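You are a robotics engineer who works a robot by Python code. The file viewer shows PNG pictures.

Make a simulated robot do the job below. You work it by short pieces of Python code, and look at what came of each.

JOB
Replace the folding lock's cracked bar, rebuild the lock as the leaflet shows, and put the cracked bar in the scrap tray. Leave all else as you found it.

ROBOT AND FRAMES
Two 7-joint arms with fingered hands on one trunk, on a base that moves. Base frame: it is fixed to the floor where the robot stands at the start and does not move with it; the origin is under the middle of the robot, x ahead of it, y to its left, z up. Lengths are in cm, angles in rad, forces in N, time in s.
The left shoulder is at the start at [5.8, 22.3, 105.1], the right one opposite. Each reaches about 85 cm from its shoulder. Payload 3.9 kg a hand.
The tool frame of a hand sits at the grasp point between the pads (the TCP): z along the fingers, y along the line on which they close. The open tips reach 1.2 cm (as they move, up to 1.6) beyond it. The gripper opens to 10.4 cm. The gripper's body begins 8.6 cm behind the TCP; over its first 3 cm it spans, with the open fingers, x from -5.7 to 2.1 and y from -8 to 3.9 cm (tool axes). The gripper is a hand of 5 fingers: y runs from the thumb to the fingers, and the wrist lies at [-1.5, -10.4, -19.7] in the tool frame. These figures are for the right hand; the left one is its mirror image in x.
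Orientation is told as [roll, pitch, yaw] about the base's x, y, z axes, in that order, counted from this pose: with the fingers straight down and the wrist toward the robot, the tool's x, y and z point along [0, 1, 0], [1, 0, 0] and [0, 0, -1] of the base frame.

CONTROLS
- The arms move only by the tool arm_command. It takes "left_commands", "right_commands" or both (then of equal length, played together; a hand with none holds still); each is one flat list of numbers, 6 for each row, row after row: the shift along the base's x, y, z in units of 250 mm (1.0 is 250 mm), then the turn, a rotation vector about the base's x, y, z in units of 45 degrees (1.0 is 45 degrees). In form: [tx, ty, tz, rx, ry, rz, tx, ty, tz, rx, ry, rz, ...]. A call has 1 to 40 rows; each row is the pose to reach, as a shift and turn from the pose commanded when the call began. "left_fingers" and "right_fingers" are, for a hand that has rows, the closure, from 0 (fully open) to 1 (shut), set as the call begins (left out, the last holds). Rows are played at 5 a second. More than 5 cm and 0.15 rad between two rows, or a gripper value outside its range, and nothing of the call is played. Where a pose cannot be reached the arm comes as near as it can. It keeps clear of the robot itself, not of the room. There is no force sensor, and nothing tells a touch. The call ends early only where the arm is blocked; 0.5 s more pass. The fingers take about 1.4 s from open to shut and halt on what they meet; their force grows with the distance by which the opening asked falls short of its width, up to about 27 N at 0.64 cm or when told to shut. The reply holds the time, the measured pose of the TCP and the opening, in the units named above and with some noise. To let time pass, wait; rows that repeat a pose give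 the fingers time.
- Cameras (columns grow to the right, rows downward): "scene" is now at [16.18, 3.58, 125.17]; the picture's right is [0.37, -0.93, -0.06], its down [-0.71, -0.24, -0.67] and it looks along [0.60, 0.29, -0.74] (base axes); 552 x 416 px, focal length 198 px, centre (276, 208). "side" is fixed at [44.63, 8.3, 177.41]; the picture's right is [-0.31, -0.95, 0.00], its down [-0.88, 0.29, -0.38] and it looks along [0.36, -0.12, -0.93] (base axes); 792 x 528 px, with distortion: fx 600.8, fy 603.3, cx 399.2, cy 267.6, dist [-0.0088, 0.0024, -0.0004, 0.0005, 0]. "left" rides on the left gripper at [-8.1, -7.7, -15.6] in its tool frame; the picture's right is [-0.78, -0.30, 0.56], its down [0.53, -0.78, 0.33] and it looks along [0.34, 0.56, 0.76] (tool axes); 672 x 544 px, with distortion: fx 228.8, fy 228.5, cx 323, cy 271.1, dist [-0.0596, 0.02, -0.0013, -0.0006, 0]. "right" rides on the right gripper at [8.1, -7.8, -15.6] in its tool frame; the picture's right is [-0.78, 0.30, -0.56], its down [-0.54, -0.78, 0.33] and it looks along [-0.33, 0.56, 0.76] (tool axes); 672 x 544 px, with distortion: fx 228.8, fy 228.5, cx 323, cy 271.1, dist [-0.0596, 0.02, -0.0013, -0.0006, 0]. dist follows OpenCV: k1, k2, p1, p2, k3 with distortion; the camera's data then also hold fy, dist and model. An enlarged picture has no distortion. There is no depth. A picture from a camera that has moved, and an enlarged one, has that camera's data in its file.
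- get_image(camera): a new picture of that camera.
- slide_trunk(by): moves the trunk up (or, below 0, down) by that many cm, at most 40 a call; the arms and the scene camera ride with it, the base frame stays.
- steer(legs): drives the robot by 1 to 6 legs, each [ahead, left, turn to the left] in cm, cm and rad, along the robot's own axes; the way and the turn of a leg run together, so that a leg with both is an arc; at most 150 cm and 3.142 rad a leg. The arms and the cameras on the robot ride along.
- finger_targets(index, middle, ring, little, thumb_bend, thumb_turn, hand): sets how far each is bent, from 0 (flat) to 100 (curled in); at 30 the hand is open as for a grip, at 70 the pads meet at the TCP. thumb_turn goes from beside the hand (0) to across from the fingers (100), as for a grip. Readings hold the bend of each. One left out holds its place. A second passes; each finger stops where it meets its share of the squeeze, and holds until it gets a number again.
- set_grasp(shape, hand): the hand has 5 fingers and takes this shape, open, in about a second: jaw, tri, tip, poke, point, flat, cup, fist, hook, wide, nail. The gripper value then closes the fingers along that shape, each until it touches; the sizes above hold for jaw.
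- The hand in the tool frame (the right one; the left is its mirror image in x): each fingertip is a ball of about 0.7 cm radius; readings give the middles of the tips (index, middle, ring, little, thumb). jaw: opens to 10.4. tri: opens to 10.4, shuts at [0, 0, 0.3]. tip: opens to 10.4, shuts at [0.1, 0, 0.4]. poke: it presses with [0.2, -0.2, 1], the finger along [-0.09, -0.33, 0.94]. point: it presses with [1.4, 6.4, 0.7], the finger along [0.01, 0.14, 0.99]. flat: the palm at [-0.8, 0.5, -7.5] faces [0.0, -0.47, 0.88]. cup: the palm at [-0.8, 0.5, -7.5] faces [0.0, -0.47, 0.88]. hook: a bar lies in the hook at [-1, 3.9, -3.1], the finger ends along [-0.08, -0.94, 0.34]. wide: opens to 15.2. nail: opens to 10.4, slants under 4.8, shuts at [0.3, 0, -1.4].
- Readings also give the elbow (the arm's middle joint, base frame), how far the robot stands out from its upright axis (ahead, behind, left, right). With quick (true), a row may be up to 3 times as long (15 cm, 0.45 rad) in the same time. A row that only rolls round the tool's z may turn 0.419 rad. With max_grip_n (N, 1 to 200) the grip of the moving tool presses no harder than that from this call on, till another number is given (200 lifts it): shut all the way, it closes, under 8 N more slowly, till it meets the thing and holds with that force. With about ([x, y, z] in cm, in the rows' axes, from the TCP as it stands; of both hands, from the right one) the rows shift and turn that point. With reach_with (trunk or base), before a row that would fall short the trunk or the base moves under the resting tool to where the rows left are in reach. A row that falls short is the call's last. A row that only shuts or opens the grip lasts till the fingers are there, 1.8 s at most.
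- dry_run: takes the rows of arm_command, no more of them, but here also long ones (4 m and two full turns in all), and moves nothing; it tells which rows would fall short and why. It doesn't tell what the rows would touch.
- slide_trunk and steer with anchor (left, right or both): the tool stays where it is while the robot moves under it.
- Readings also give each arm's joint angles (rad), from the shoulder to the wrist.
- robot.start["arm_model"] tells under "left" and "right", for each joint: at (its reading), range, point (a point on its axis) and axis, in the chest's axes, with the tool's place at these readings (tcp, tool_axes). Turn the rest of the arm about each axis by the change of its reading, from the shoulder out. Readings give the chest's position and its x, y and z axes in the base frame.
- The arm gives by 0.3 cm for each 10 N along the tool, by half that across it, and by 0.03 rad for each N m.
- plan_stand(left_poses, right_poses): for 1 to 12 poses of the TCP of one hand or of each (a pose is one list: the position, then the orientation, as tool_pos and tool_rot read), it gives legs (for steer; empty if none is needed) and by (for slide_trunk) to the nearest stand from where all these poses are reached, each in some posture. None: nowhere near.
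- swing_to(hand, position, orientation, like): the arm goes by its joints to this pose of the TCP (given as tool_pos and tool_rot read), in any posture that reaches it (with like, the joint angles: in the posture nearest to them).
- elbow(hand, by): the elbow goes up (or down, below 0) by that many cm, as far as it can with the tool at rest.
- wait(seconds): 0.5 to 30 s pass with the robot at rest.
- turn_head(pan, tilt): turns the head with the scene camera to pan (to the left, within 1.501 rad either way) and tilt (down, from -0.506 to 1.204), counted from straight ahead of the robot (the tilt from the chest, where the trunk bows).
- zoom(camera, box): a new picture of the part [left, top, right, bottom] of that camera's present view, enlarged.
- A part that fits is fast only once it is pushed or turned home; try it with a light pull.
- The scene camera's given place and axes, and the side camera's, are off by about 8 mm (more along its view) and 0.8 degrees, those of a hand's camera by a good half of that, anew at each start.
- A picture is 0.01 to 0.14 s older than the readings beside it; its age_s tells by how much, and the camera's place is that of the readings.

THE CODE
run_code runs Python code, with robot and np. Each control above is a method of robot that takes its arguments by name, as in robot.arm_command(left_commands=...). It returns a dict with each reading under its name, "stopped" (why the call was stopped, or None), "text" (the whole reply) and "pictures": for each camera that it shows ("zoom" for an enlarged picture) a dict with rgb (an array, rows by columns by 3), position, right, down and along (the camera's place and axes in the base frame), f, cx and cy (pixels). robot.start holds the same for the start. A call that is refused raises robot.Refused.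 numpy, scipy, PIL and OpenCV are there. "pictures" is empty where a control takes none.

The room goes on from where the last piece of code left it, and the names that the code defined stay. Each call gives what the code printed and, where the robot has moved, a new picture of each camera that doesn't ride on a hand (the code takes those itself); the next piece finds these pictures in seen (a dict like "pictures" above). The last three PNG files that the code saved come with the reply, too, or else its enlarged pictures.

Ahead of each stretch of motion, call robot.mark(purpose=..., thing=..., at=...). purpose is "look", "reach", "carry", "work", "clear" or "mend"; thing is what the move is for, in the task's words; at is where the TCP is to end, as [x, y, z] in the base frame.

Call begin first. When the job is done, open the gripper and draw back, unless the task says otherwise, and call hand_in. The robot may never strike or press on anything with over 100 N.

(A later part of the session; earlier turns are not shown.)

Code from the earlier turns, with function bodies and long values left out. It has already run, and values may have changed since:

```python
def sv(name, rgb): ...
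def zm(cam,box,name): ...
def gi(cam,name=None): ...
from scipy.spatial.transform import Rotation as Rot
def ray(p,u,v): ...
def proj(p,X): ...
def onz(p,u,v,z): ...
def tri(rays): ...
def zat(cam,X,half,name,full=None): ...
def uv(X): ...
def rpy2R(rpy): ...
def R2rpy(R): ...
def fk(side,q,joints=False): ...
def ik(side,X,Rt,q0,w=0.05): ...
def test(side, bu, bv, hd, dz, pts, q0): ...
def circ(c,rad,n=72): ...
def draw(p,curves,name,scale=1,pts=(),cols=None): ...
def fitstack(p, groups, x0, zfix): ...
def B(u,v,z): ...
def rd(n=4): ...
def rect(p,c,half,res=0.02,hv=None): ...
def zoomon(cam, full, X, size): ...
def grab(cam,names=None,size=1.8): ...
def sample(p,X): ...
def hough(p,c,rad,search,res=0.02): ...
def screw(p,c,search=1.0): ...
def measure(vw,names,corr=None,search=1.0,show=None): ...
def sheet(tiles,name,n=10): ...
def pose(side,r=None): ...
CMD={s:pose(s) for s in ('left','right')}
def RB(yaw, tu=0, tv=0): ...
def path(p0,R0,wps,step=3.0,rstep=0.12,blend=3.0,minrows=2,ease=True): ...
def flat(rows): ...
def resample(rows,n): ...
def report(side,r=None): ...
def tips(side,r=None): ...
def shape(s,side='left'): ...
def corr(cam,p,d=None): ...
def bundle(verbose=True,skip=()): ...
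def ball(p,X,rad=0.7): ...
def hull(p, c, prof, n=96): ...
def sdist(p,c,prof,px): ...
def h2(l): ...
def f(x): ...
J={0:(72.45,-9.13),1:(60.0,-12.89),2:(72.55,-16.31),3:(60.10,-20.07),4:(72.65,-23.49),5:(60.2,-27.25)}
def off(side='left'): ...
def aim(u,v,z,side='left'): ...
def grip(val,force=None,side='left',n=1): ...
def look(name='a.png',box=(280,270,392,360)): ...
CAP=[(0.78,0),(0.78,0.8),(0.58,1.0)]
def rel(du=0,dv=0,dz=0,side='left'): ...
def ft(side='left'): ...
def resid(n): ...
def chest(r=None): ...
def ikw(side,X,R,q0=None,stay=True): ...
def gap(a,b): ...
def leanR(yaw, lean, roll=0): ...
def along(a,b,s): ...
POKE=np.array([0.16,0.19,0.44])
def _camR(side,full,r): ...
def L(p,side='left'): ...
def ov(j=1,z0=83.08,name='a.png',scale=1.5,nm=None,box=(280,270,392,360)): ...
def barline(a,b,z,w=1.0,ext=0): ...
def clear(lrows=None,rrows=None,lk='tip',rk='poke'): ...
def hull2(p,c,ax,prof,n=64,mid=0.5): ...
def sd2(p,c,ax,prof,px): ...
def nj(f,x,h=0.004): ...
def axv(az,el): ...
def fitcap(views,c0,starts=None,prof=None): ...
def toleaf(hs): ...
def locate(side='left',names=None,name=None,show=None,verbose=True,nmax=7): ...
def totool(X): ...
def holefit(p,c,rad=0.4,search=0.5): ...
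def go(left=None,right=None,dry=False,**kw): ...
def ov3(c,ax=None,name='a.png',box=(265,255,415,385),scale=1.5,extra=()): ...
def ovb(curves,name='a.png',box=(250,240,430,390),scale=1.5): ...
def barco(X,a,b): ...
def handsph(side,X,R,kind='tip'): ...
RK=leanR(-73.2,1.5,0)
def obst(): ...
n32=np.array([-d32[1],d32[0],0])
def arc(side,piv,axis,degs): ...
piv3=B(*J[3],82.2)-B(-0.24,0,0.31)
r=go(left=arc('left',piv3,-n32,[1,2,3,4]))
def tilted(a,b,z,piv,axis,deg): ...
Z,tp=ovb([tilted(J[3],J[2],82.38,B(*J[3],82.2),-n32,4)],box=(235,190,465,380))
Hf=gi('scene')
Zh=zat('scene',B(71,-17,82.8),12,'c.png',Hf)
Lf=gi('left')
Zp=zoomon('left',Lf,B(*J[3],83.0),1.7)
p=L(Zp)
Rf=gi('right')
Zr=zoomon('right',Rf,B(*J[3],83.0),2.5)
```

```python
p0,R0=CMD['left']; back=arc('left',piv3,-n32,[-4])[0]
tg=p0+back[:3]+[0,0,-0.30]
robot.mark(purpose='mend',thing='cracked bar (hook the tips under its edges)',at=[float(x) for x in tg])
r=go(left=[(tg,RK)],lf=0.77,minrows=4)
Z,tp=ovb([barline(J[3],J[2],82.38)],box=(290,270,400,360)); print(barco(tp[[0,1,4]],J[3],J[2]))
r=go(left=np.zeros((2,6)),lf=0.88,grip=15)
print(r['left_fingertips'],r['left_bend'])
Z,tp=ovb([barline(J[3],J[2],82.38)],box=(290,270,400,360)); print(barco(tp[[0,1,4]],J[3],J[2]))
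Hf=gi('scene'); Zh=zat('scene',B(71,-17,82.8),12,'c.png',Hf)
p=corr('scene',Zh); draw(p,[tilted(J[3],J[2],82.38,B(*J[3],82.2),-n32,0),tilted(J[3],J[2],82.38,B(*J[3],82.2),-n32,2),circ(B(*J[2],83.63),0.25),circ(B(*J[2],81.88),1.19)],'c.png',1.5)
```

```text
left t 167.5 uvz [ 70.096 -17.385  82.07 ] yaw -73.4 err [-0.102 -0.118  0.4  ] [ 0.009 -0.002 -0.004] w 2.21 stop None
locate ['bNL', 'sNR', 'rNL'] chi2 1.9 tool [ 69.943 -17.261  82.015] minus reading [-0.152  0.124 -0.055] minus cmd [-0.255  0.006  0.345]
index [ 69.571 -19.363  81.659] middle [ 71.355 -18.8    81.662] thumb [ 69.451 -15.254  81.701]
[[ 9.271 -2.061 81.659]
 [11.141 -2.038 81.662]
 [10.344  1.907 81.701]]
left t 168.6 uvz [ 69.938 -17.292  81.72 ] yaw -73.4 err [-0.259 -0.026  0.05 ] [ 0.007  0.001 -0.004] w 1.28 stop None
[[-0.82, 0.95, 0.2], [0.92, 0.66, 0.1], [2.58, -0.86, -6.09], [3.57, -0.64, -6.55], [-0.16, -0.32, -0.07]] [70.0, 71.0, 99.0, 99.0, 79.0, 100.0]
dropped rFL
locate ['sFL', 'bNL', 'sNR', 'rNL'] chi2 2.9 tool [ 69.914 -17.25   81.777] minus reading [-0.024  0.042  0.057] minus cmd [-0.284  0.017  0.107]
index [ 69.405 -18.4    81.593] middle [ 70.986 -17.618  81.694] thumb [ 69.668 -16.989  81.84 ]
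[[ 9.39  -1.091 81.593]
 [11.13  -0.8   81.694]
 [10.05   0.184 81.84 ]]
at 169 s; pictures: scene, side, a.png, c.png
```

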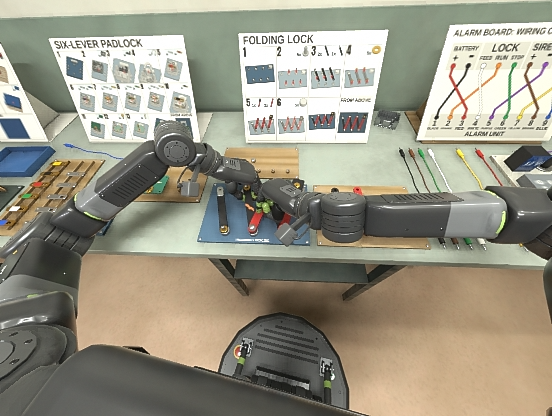

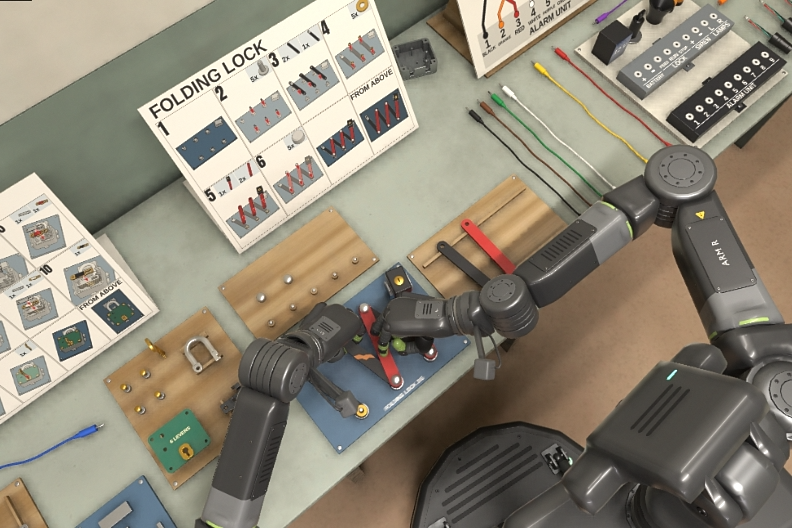

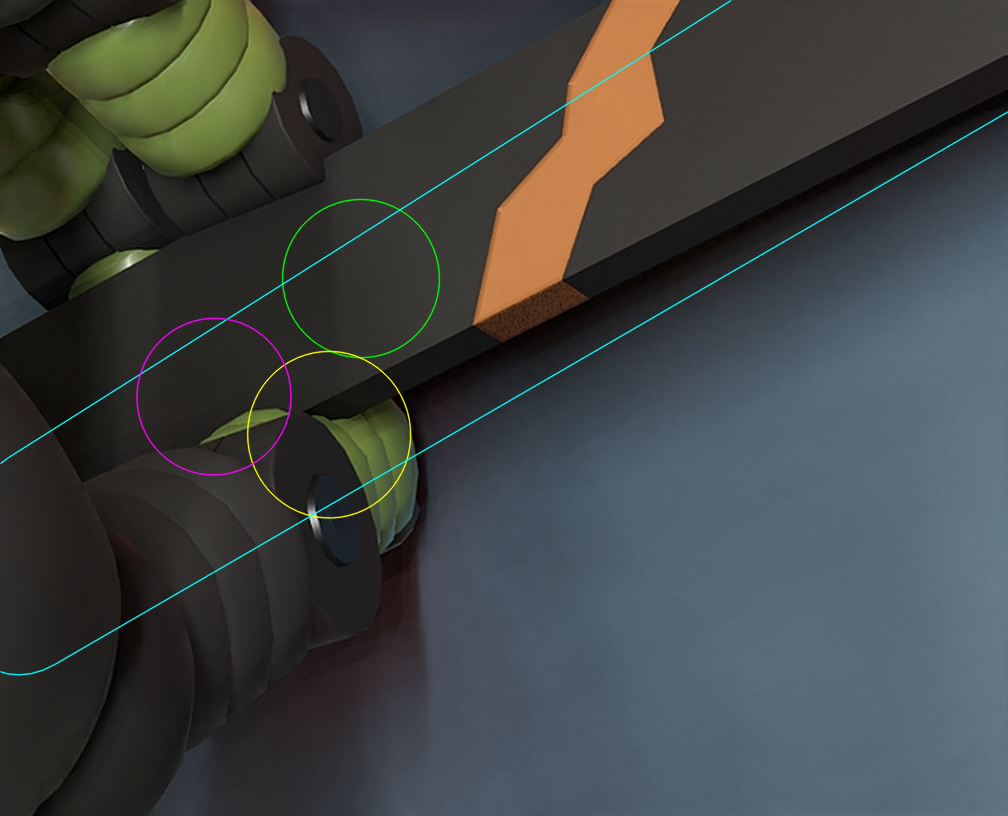

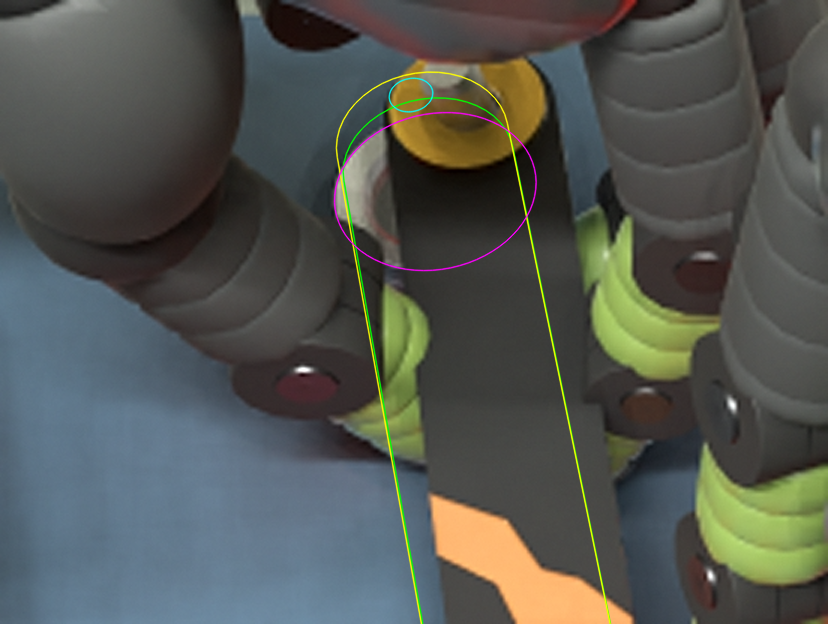

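```python
Hf=gi('scene'); Zh=zat('scene',B(66,-18.5,82.8),36,'c.png',Hf)
Rf=gi('right'); Zr=zoomon('right',Rf,B(*J[3],83.0),2.2); sv('b.png',Zr['rgb'])
Lf=gi('left'); Zp=zoomon('left',Lf,B(*J[3],83.0),1.7); p=L(Zp)
draw(p,[hull(p,B(*J[3],83.08),CAP),barline(J[3],J[4],83.08),circ(B(*J[3],81.88),1.19)],'a.png',1.3)
```

```text
at 169 s; pictures: c.png, b.png, a.png
```

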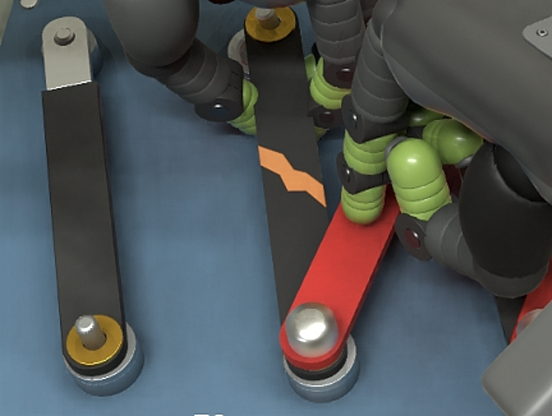

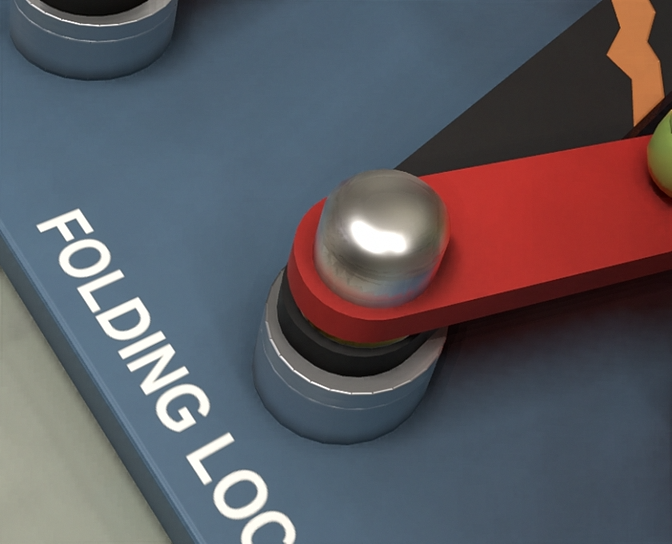

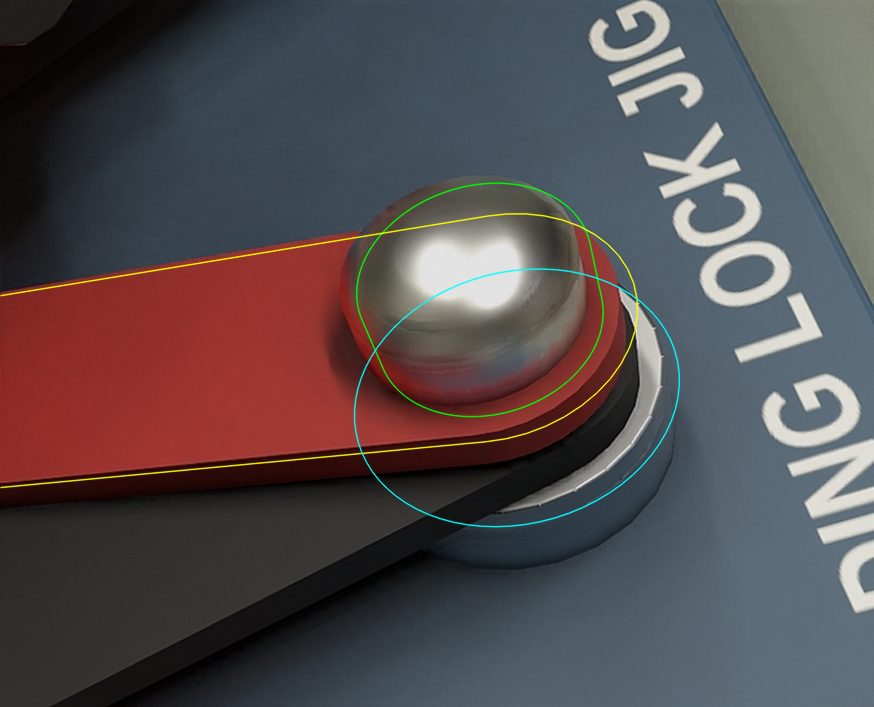

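```python
sv('a.png',Rf['rgb'])
Zr2=zoomon('right',Rf,B(*J[2],82.6),2.5); 
if Zr2: sv('b.png',Zr2['rgb'])
Zh2=zat('scene',B(72.5,-16.6,82.8),7,'c.png',Hf)
```

```text
at 169 s; pictures: a.png, b.png, c.png
```

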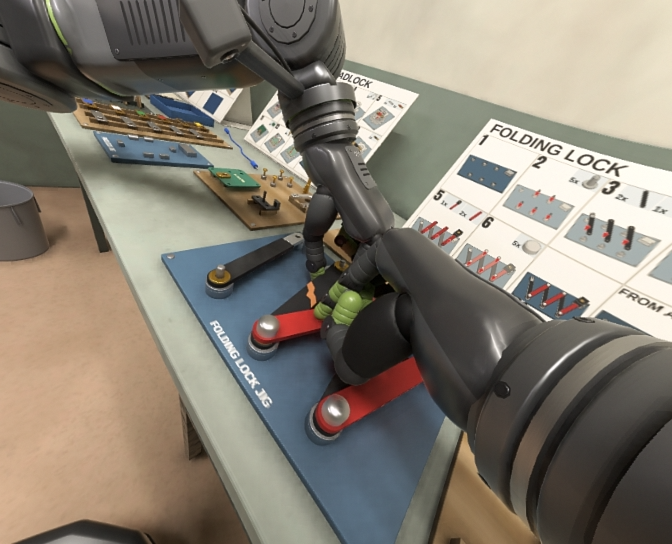

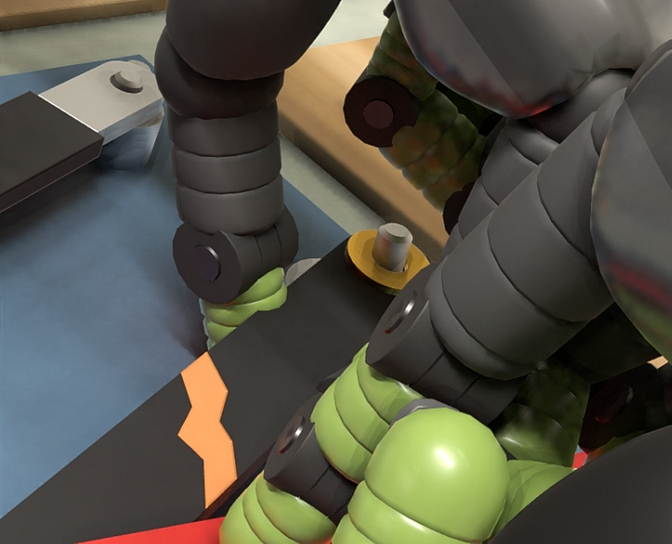

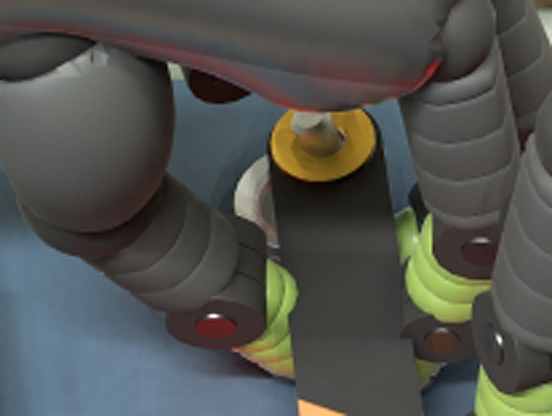

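```python
Xr,Rr=locate('right')
pr=L(Zr2,'right'); phh=corr('scene',Zh2)
for k,a,b in (('washer',(388,258),(323,143)),('pin top',(396,231),(309,118))):
    X,e=tri([ray(pr,*a),ray(phh,*b)]); print(k,uv(X),np.round(e,2),barco(X,J[3],J[2]))
    if k=='washer': Wc=X
    else: Pt=X
draw(pr,[circ(Wc,0.85),circ(Pt,0.25),circ(B(*J[2],81.88),1.19)],'a.png',1.4)
draw(phh,[circ(Wc,0.85),circ(Pt,0.25),circ(B(*J[2],81.88),1.19),circ(B(*J[2],81.88),0.8)],'b.png',1.6)
# leaflet step 1-2 for the pin's shape
Zs=zoomon('right',Rf,B(72.5,-16.3,82),1.0)
sv('c.png',zm('side',[205,55,300,150],'c.png')['rgb'])
```

```text
dropped sNL
locate ['sFR', 'bNL'] chi2 12.1 tool [ 64.934 -21.114  83.92 ] minus reading [ 0.049  0.44  -0.07 ] minus cmd [0.238 0.562 0.499]
washer [ 71.754 -16.995  84.154] [0.21 0.21] [[12.046 -0.426 84.154]]
pin top [ 71.905 -16.812  84.627] [0.2 0.2] [[12.243 -0.295 84.627]]
at 169 s; pictures: a.png, b.png, c.png
```

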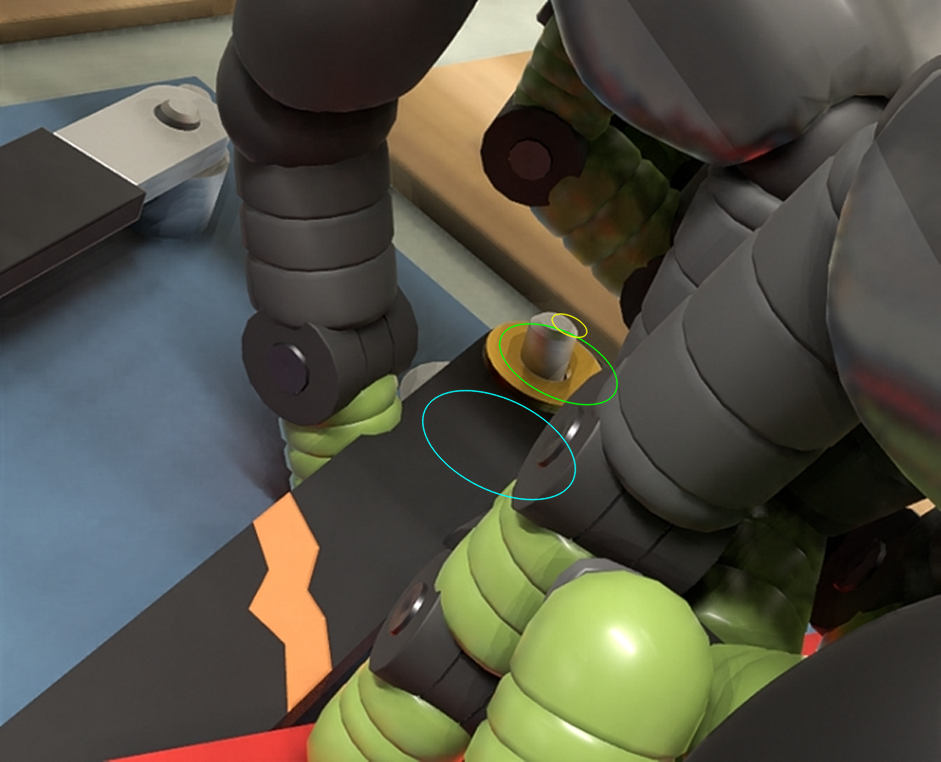

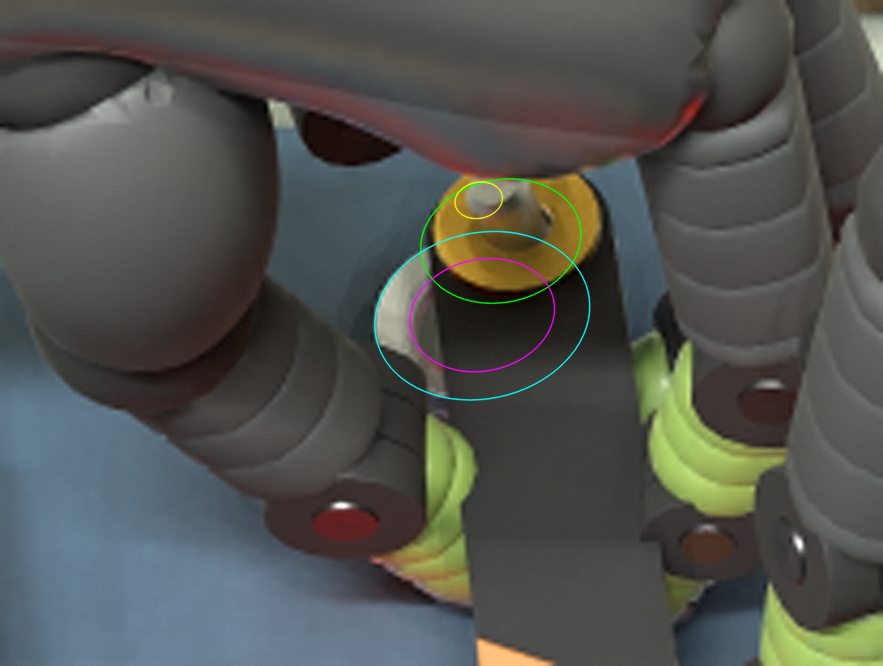

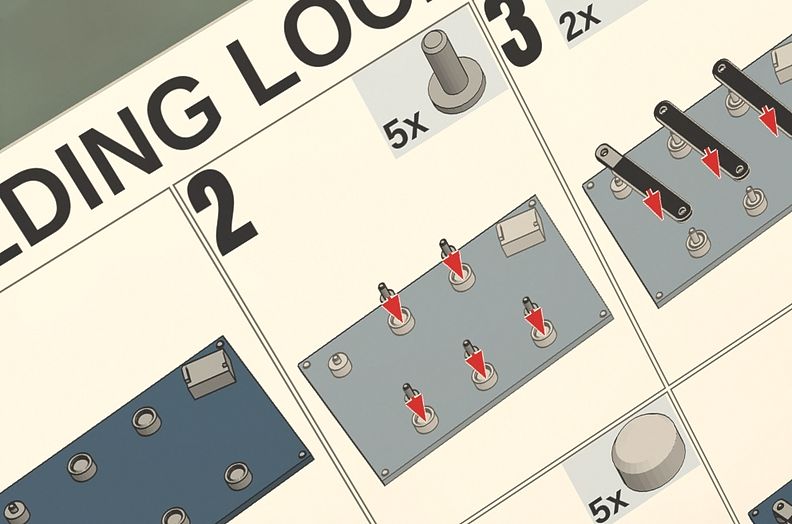

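```python
def onsphere(p,u,v,c,rad):
    o,d=ray(p,u,v); b=(o-c)@d; q=b*b-((o-c)@(o-c)-rad**2); return o+d*(-b+np.sqrt(q))
c3=B(*J[3],82.56)
Wc=onsphere(phh,323,143,c3,13.0); print('washer',uv(Wc),barco(Wc,J[3],J[2]))
o,d=ray(phh,309,118); t=((Wc-o)[:2]@d[:2])/(d[:2]@d[:2]); print('pin top if upright',uv(o+t*d))
def bar3(a,b,dz=0,w=1.0):
    a=np.array(a,float); b=np.array(b,float); d=(b-a)/np.linalg.norm(b-a); n=np.cross([0,0,1],d); n/=np.linalg.norm(n); up=np.cross(d,n); t=np.linspace(-np.pi/2,np.pi/2,24)[:,None]
    c=np.vstack([b+w*(np.cos(t)*d+np.sin(t)*n),a-w*(np.cos(t)*d+np.sin(t)*n)])+dz*up; return np.vstack([c,c[:1]])
Z,tp=ovb([bar3(c3,Wc,-0.2)],box=(235,190,465,380))
p=corr('scene',Zh); draw(p,[bar3(c3,Wc,-0.2),circ(Wc,0.85)],'c.png',1.5)
```

```text
washer [ 72.687 -16.885  83.22 ] [[12.97 -0.59 83.22]]
pin top if upright [ 72.644 -16.76   83.934]
dropped rFL
locate ['sFL', 'bNL', 'sNR', 'rNL'] chi2 2.9 tool [ 69.923 -17.24   81.777] minus reading [-0.015  0.052  0.057] minus cmd [-0.275  0.026  0.107]
index [ 69.414 -18.39   81.595] middle [ 70.995 -17.609  81.696] thumb [ 69.677 -16.979  81.84 ]
at 169 s; pictures: a.png, c.png
```

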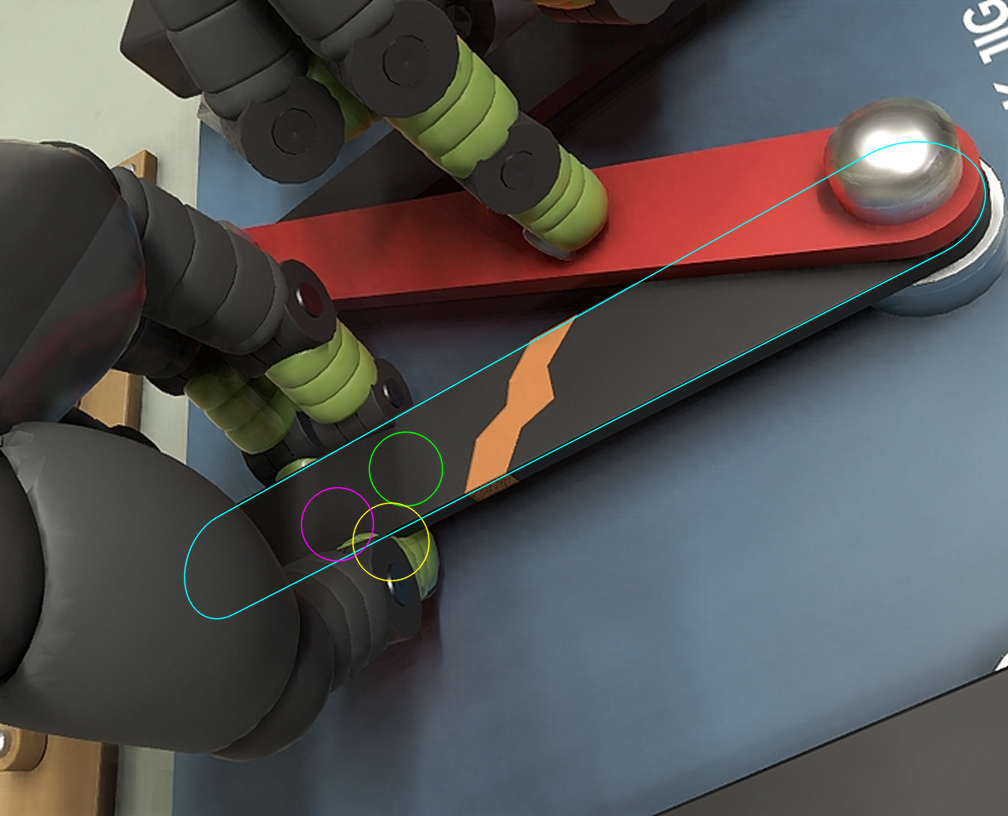

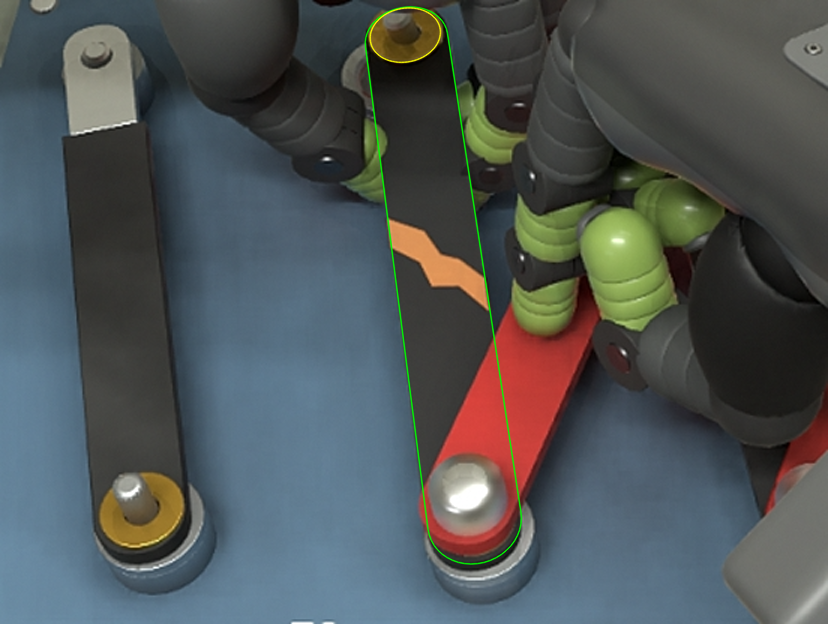

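```python
piv3=B(*J[3],82.2)-B(-0.27,0,0.1)
robot.mark(purpose='mend',thing='pin of joint 2 (back into its cup)',at=[float(x) for x in CMD['left'][0]+0.5*n32])
r=go(left=arc('left',piv3,[0,0,1],[0.7,1.5,2.2,2.7]))
print(r['left_fingertips'],r['left_bend']); report('right')
Hf=gi('scene'); Zh2=zat('scene',B(72.5,-16.4,82.8),7,'c.png',Hf); phh=corr('scene',Zh2)
draw(phh,[circ(B(*J[2],83.22),0.85),circ(B(*J[2],83.63),0.25),circ(B(*J[2],81.88),1.19)],'c.png',1.6)
Rf=gi('right'); Zr2=zoomon('right',Rf,B(*J[2],82.6),2.5); sv('b.png',Zr2['rgb'])
Z,tp=ovb([bar3(c3,B(*J[2],83.22),-0.2)],box=(235,190,465,380))
```

```text
left t 170.4 uvz [ 69.879 -17.001  81.94 ] yaw -70.6 err [-0.176 -0.195  0.27 ] [ 0.006 -0.001 -0.001] w 1.49 stop None
[[-0.91, 1.45, 0.38], [0.88, 1.53, 0.39], [2.49, -0.74, -5.69], [3.58, -0.83, -6.24], [0.01, -1.41, 0.29]] [64.0, 63.0, 96.0, 97.0, 64.0, 100.0]
right t 170.4 uvz [ 64.872 -21.56   83.94 ] yaw 34.4 err [0.176 0.116 0.519] [ 0.003 -0.004  0.004] w 0.0 stop None
dropped rFL
locate ['sFL', 'bNL', 'sNR', 'rNL', 'bNR'] chi2 3.5 tool [ 69.792 -16.834  81.837] minus reading [-0.087  0.167 -0.103] minus cmd [-0.263 -0.027  0.167]
index [ 69.422 -18.513  81.491] middle [ 71.136 -17.991  81.49 ] thumb [ 69.334 -15.509  81.512]
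at 171 s; pictures: scene, side, c.png, b.png, a.png
```

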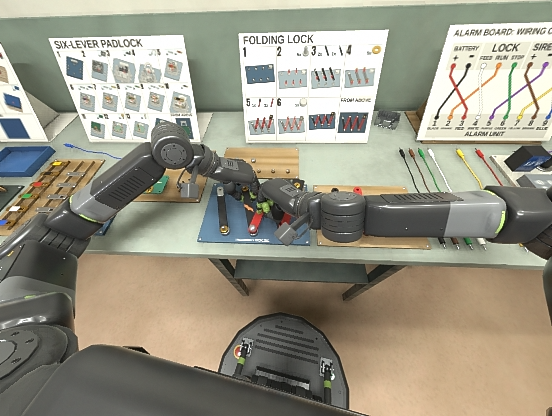

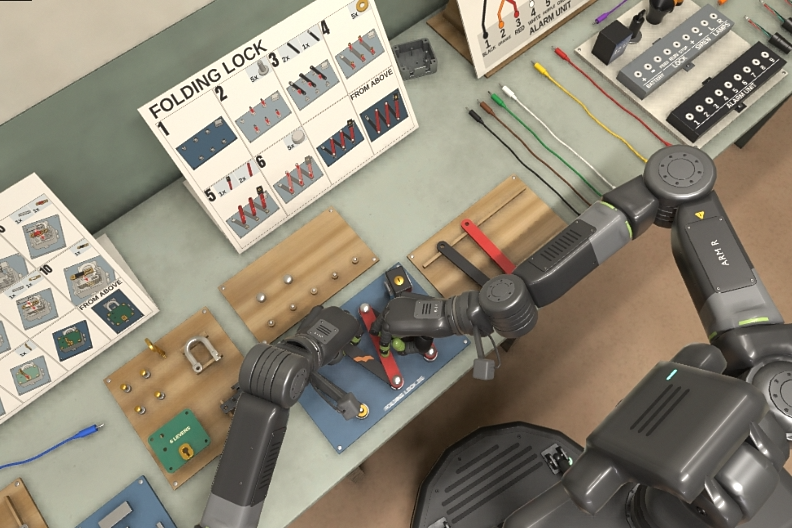

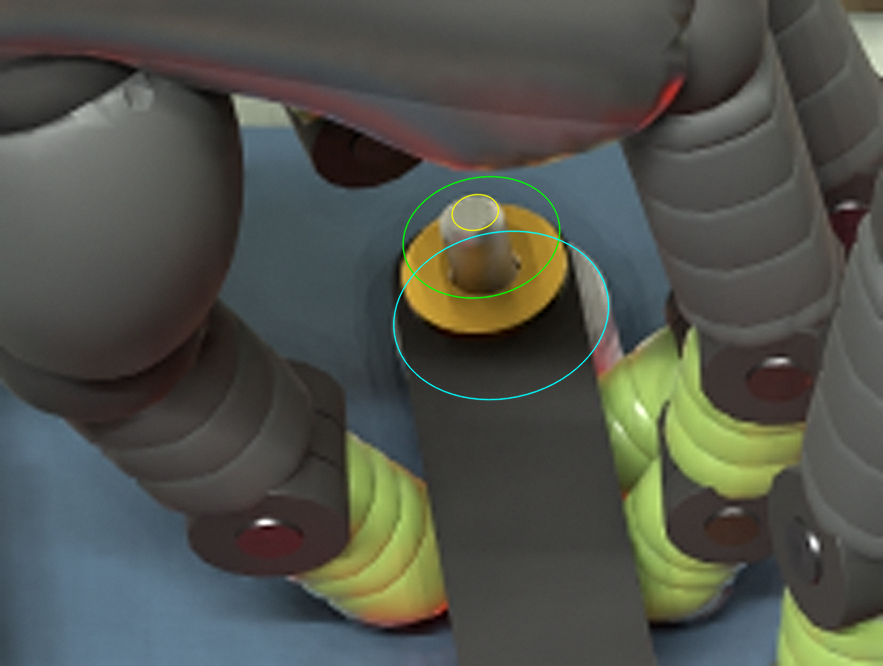

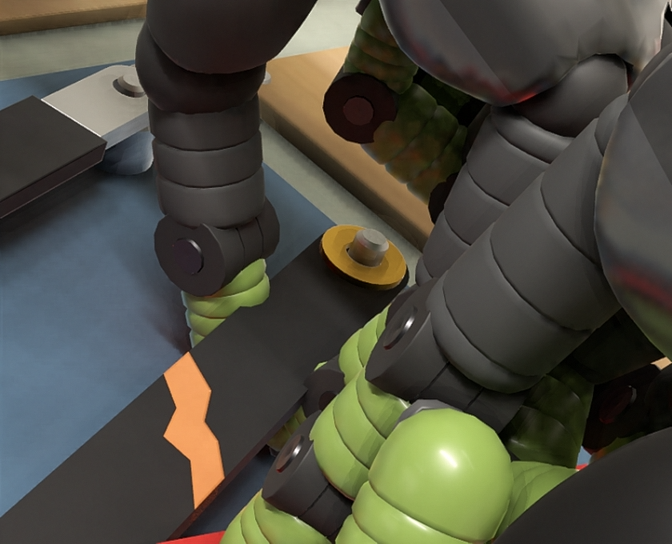

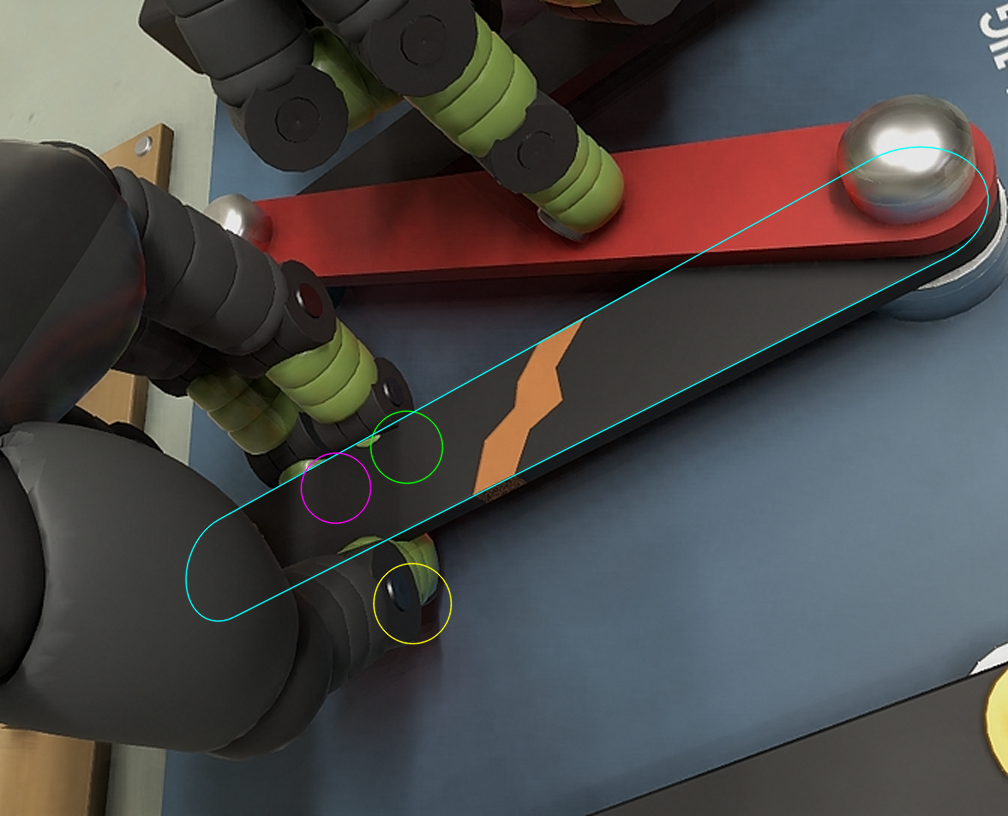

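```python
robot.mark(purpose='work',thing='cap of joint 3 (lever it loose with the cracked bar)',at=[float(x) for x in rel(0,0,0.45)])
r=go(left=arc('left',piv3,-n32,[0,0.6,1.3,2.0,2.5]),lf=1.0,grip=20)
print(r['left_fingertips'],r['left_bend']); report('right')
Hf=gi('scene'); Zh=zat('scene',B(66,-18.5,82.8),38,'c.png',Hf); phh=corr('scene',Zh)
draw(phh,[circ(B(*J[2],83.5),0.85),circ(B(*J[2],83.63),0.25),hull(phh,B(*J[3],83.08),CAP)],'c.png',1.6)
Rf=gi('right'); Zr=zoomon('right',Rf,B(*J[3],83.0),2.2); sv('b.png',Zr['rgb'])
Z,tp=ovb([bar3(c3,B(*J[2],83.5),-0.2)],box=(235,190,465,380))
```

```text
left t 172.8 uvz [ 69.749 -16.78   82.11 ] yaw -70.5 err [-0.314  0.024 -0.006] [ 0.001 -0.004  0.001] w 0.33 stop None
[[-0.74, 0.83, 0.4], [0.92, 0.48, 0.09], [2.58, -0.37, -6.55], [3.68, -0.45, -7.16], [-0.06, -0.12, -0.03]] [70.0, 72.0, 100.0, 100.0, 72.0, 100.0]
right t 172.8 uvz [ 64.679 -21.561  84.01 ] yaw 34.3 err [-0.017  0.116  0.589] [0.004 0.002 0.004] w 0.0 stop None
dropped rFL
locate ['sFL', 'bNL', 'sNR', 'rNL', 'bNR'] chi2 2.3 tool [ 69.788 -16.744  82.103] minus reading [ 0.038  0.036 -0.007] minus cmd [-0.276  0.06  -0.013]
index [ 69.392 -17.779  81.691] middle [ 70.819 -16.888  82.073] thumb [ 69.689 -16.651  82.126]
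at 173 s; pictures: scene, side, c.png, b.png, a.png
```

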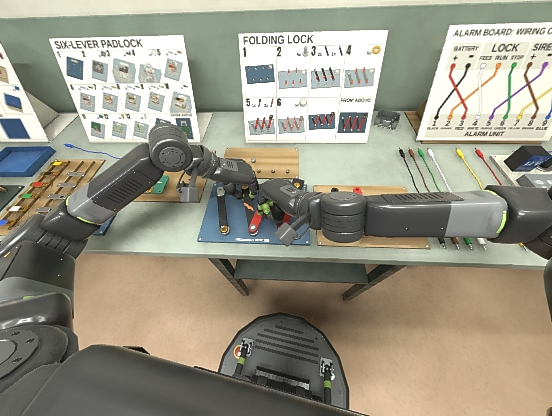

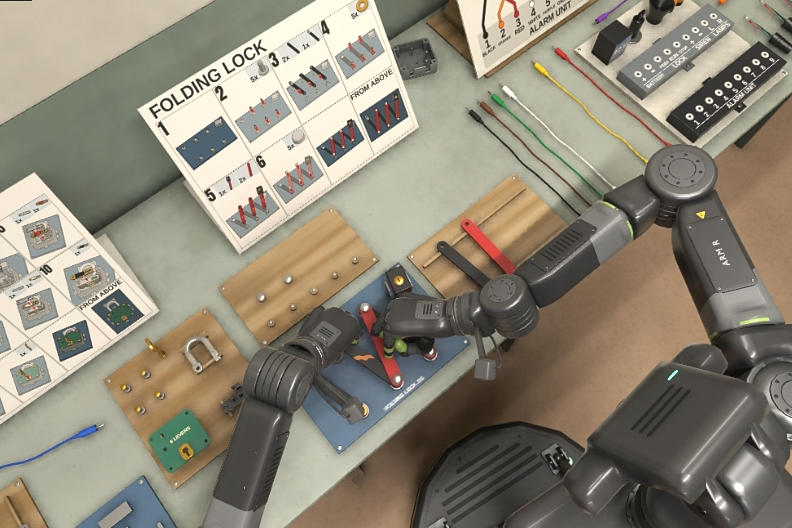

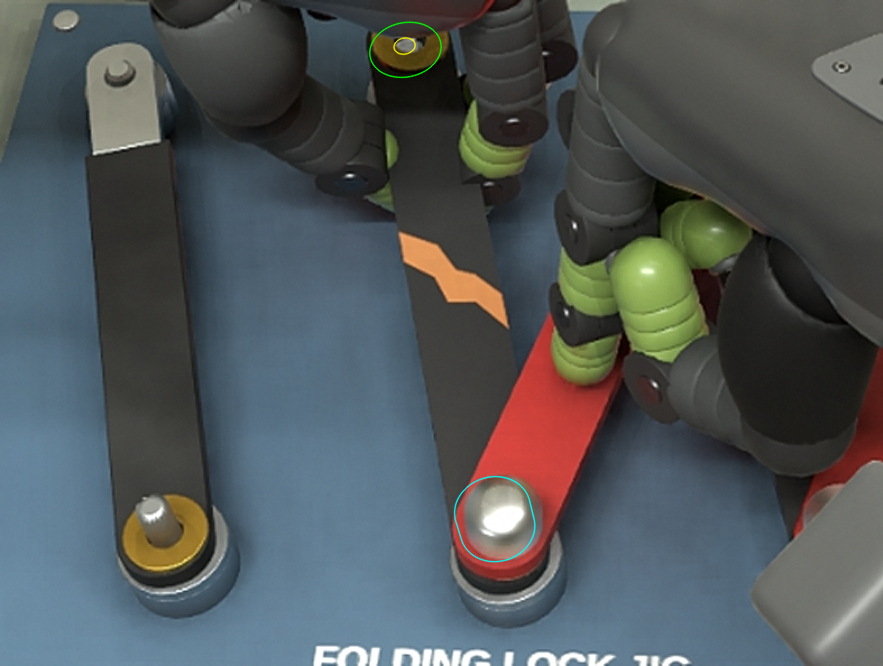

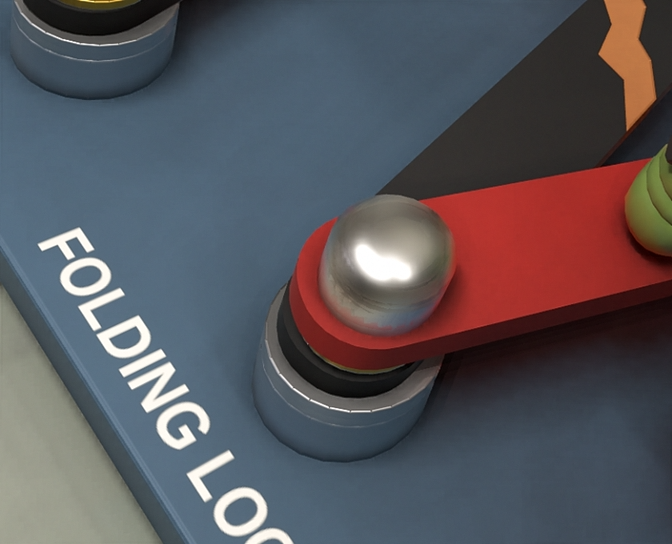

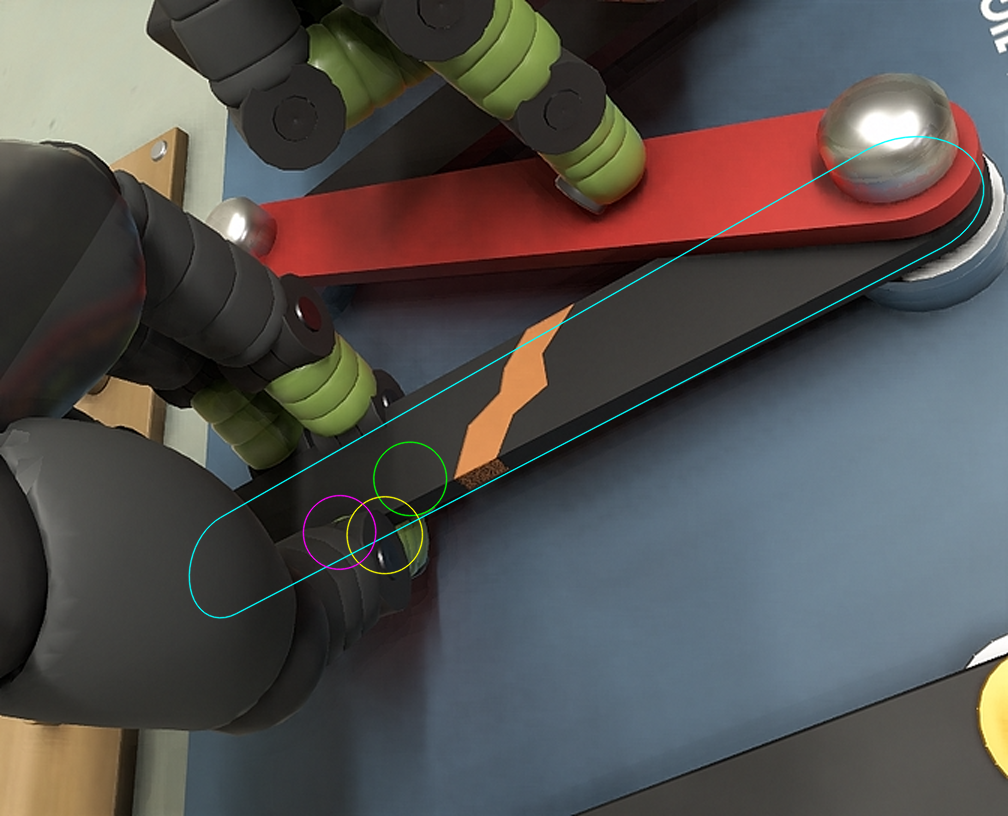

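```python
r=go(left=arc('left',piv3,-n32,[-0.8,-1.7,-2.3]))
robot.mark(purpose='clear',thing='cracked bar',at=[float(x) for x in rel(0,0,0.3)])
p0,R0=CMD['left']
r=go(left=[(p0,R0),(p0-0.3*n32+[0,0,0.25],R0)],lf=0.69,grip=6,minrows=3)
print(r['left_fingertips'],r['left_bend']); report('right')
Hf=gi('scene'); Zh=zat('scene',B(66,-18.5,82.8),38,'c.png',Hf); phh=corr('scene',Zh)
draw(phh,[circ(B(*J[2],82.58),0.85),circ(B(*J[2],83.63),0.25),hull(phh,B(*J[3],83.08),CAP)],'c.png',1.6)
Rf=gi('right'); Zr=zoomon('right',Rf,B(*J[3],83.0),2.2); sv('b.png',Zr['rgb'])
Z,tp=ovb([barline(J[3],J[2],82.38)],box=(235,190,465,380))
```

```text
left t 173.9 uvz [ 69.887 -16.951  81.93 ] yaw -70.4 err [-0.169 -0.145  0.224] [ 0.002 -0.007  0.002] w 0.3 stop None
left t 175.0 uvz [ 69.963 -17.227  82.16 ] yaw -70.4 err [-0.179 -0.133  0.204] [ 0.002 -0.007  0.002] w 3.11 stop None
[[-0.84, 2.23, 0.45], [0.91, 2.43, 0.26], [2.52, -0.72, -5.9], [3.75, -0.57, -6.72], [-0.05, -2.26, 0.19]] [59.0, 57.0, 98.0, 100.0, 58.0, 100.0]
right t 175.0 uvz [ 64.753 -21.675  84.01 ] yaw 34.3 err [0.057 0.001 0.589] [ 0.005 -0.001  0.004] w 0.0 stop None
locate ['sFL', 'bNL', 'sNR', 'rNL', 'bNR'] chi2 2.5 tool [ 69.937 -17.078  82.091] minus reading [-0.026  0.149 -0.069] minus cmd [-0.206  0.016  0.136]
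index [ 69.904 -19.471  81.698] middle [ 71.615 -19.066  81.914] thumb [ 69.135 -14.972  81.834]
at 175 s; pictures: scene, side, c.png, b.png, a.png
```

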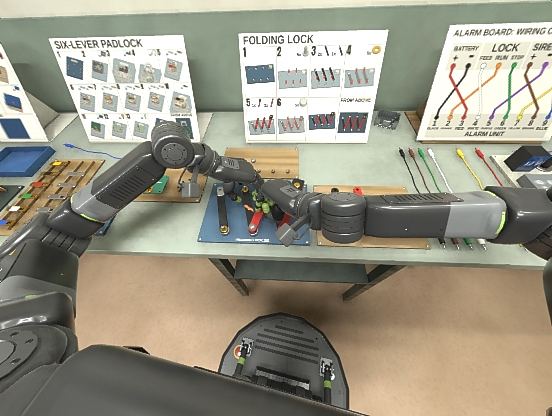

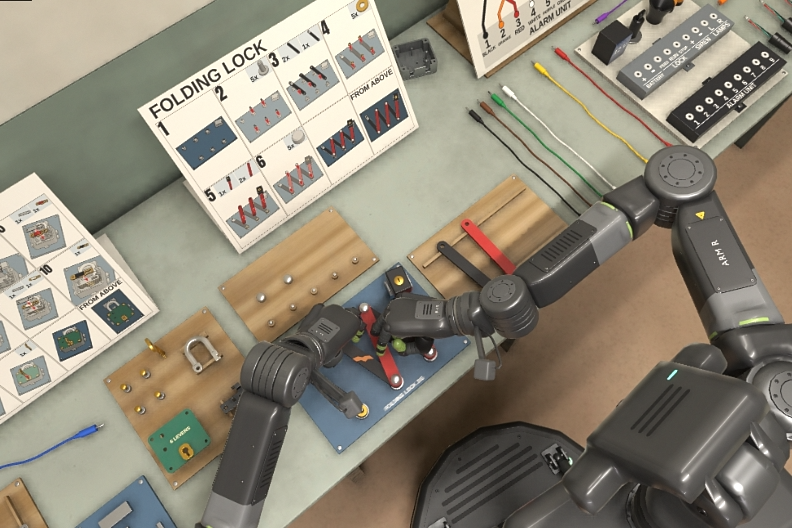

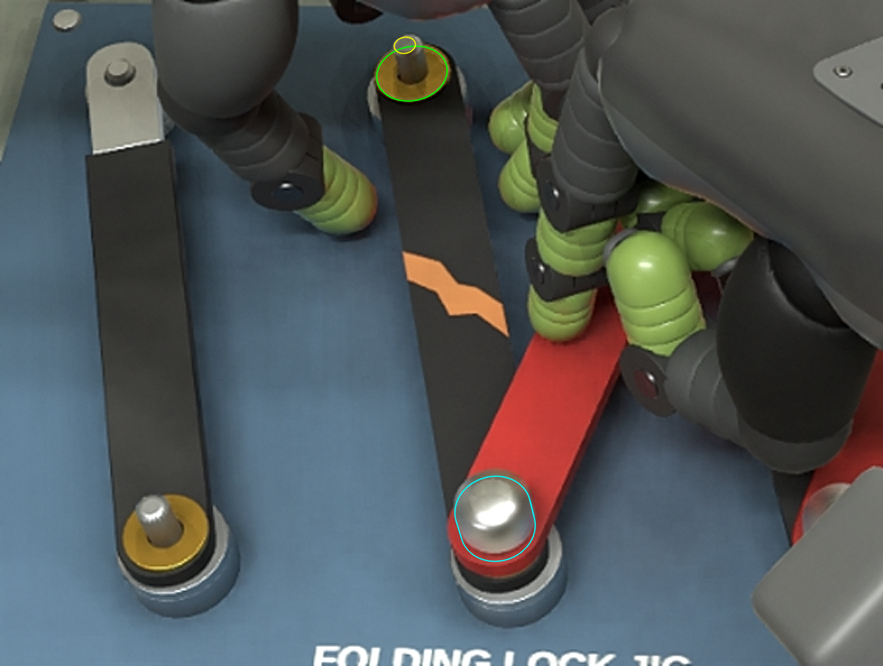

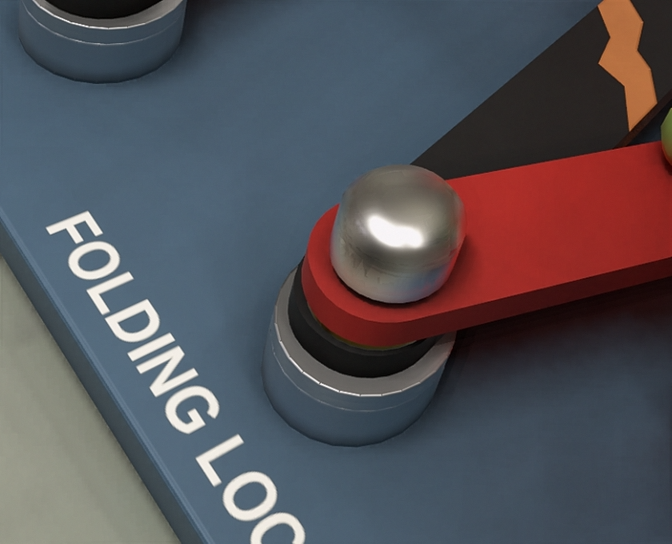

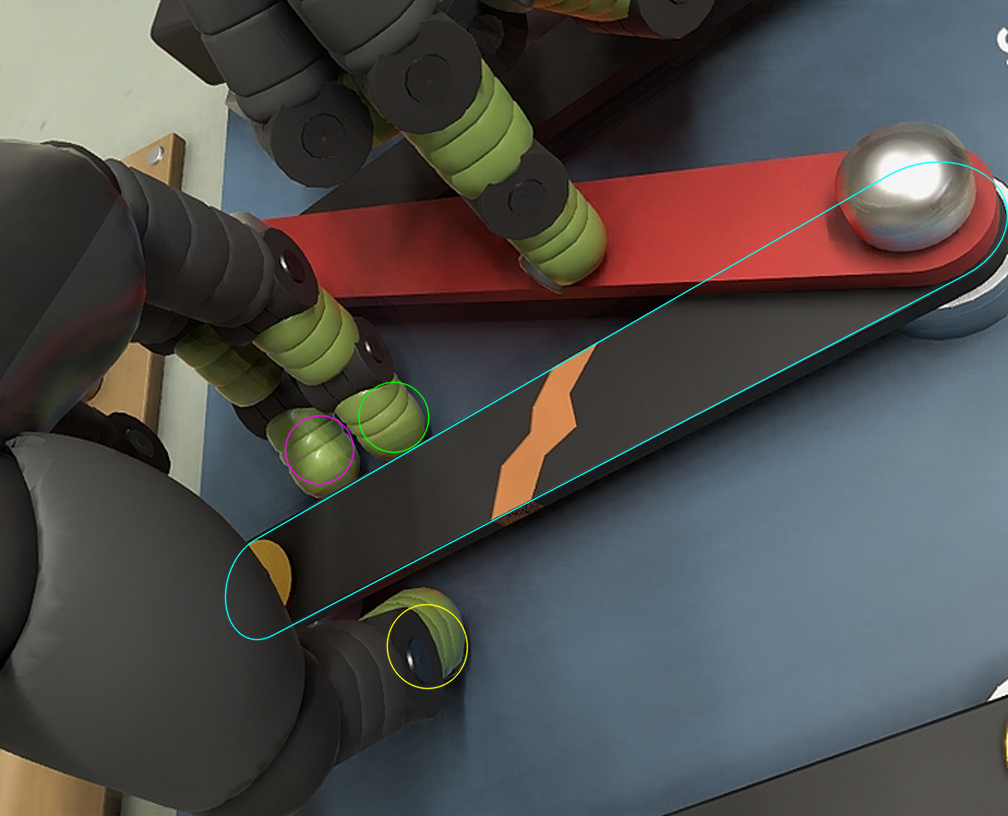

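```python
def obst():
    P=[B(*J[j],83.5) for j in (3,4,5)]+[B(72.3+a,-30.6+b,84.2) for a in(-1,1) for b in(-0.5,0.5)]+[B(*(np.array(J[5])+np.array([0.965,-0.263])*s),82.3) for s in np.arange(1,11,0.7)]
    return np.array(P),np.array([0.9]*3+[1.3]*4+[0.95]*15)
for sr in (6.0,6.5,7.5):
  for o in ((42,23,19),(32,23,14),(24,23,12),(16,25,8)):
    Rr=leanR(*o); Xr=B(*along(5,4,sr),82.38+0.7)-Rr@POKE; hr=handsph('right',Xr,Rr,'poke')
    g=[gap(handsph('left',B(*J[3],z),leanR(y,1.5,0),'tri'),hr) for y,z in ((-118,84.0),(-105,84.0),(-80,82.8),(-80,84.5))]
    q,e,mg,_=ikw('right',Xr,Rr)
    print(sr,o,'gap',np.round(g,1),'obst %.1f'%gap(hr,obst()),'ik %.2f %.2f'%(e,mg))
for y in (-118,-110,-80,-73): print(y,ikw('left',B(*J[3],84),leanR(y,1.5,0))[1:3])
```

```text
6.0 (42, 23, 19) gap [1.7 2.  2.1 2.3] obst 0.3 ik 0.00 0.39
6.0 (32, 23, 14) gap [1.2 1.2 1.4 1.7] obst 1.1 ik 0.00 0.11
6.0 (24, 23, 12) gap [0.6 0.9 1.  1.4] obst 0.6 ik 0.17 0.00
6.0 (16, 25, 8) gap [-0.4  0.1  0.6  0.9] obst 0.1 ik 0.01 0.00
6.5 (42, 23, 19) gap [1.9 2.  2.2 2.6] obst 0.1 ik 0.00 0.39
6.5 (32, 23, 14) gap [1.3 1.5 1.6 2. ] obst 0.9 ik 0.00 0.12
6.5 (24, 23, 12) gap [0.7 0.9 1.2 1.7] obst 0.7 ik 0.09 0.00
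6.5 (16, 25, 8) gap [-0.3  0.   0.8  0.9] obst 0.3 ik 0.01 0.00
7.5 (42, 23, 19) gap [2.4 2.3 2.7 3.2] obst -0.1 ik 0.00 0.41
7.5 (32, 23, 14) gap [1.7 1.7 2.1 2.5] obst 0.6 ik 0.00 0.13
7.5 (24, 23, 12) gap [0.8 1.1 1.4 1.7] obst 1.0 ik 0.01 0.01
7.5 (16, 25, 8) gap [-0.4  0.1  0.5  0.6] obst 0.8 ik 0.01 0.00
-118 (0.0006511111789430342, 0.43364488393694334)
-110 (0.0008868376876500177, 0.3806430242902934)
-80 (0.0030243889327145044, 0.17334194164958783)
-73 (0.003769148793301734, 0.1264770287137722)
at 175 s; pictures: none, as the robot has not moved
```

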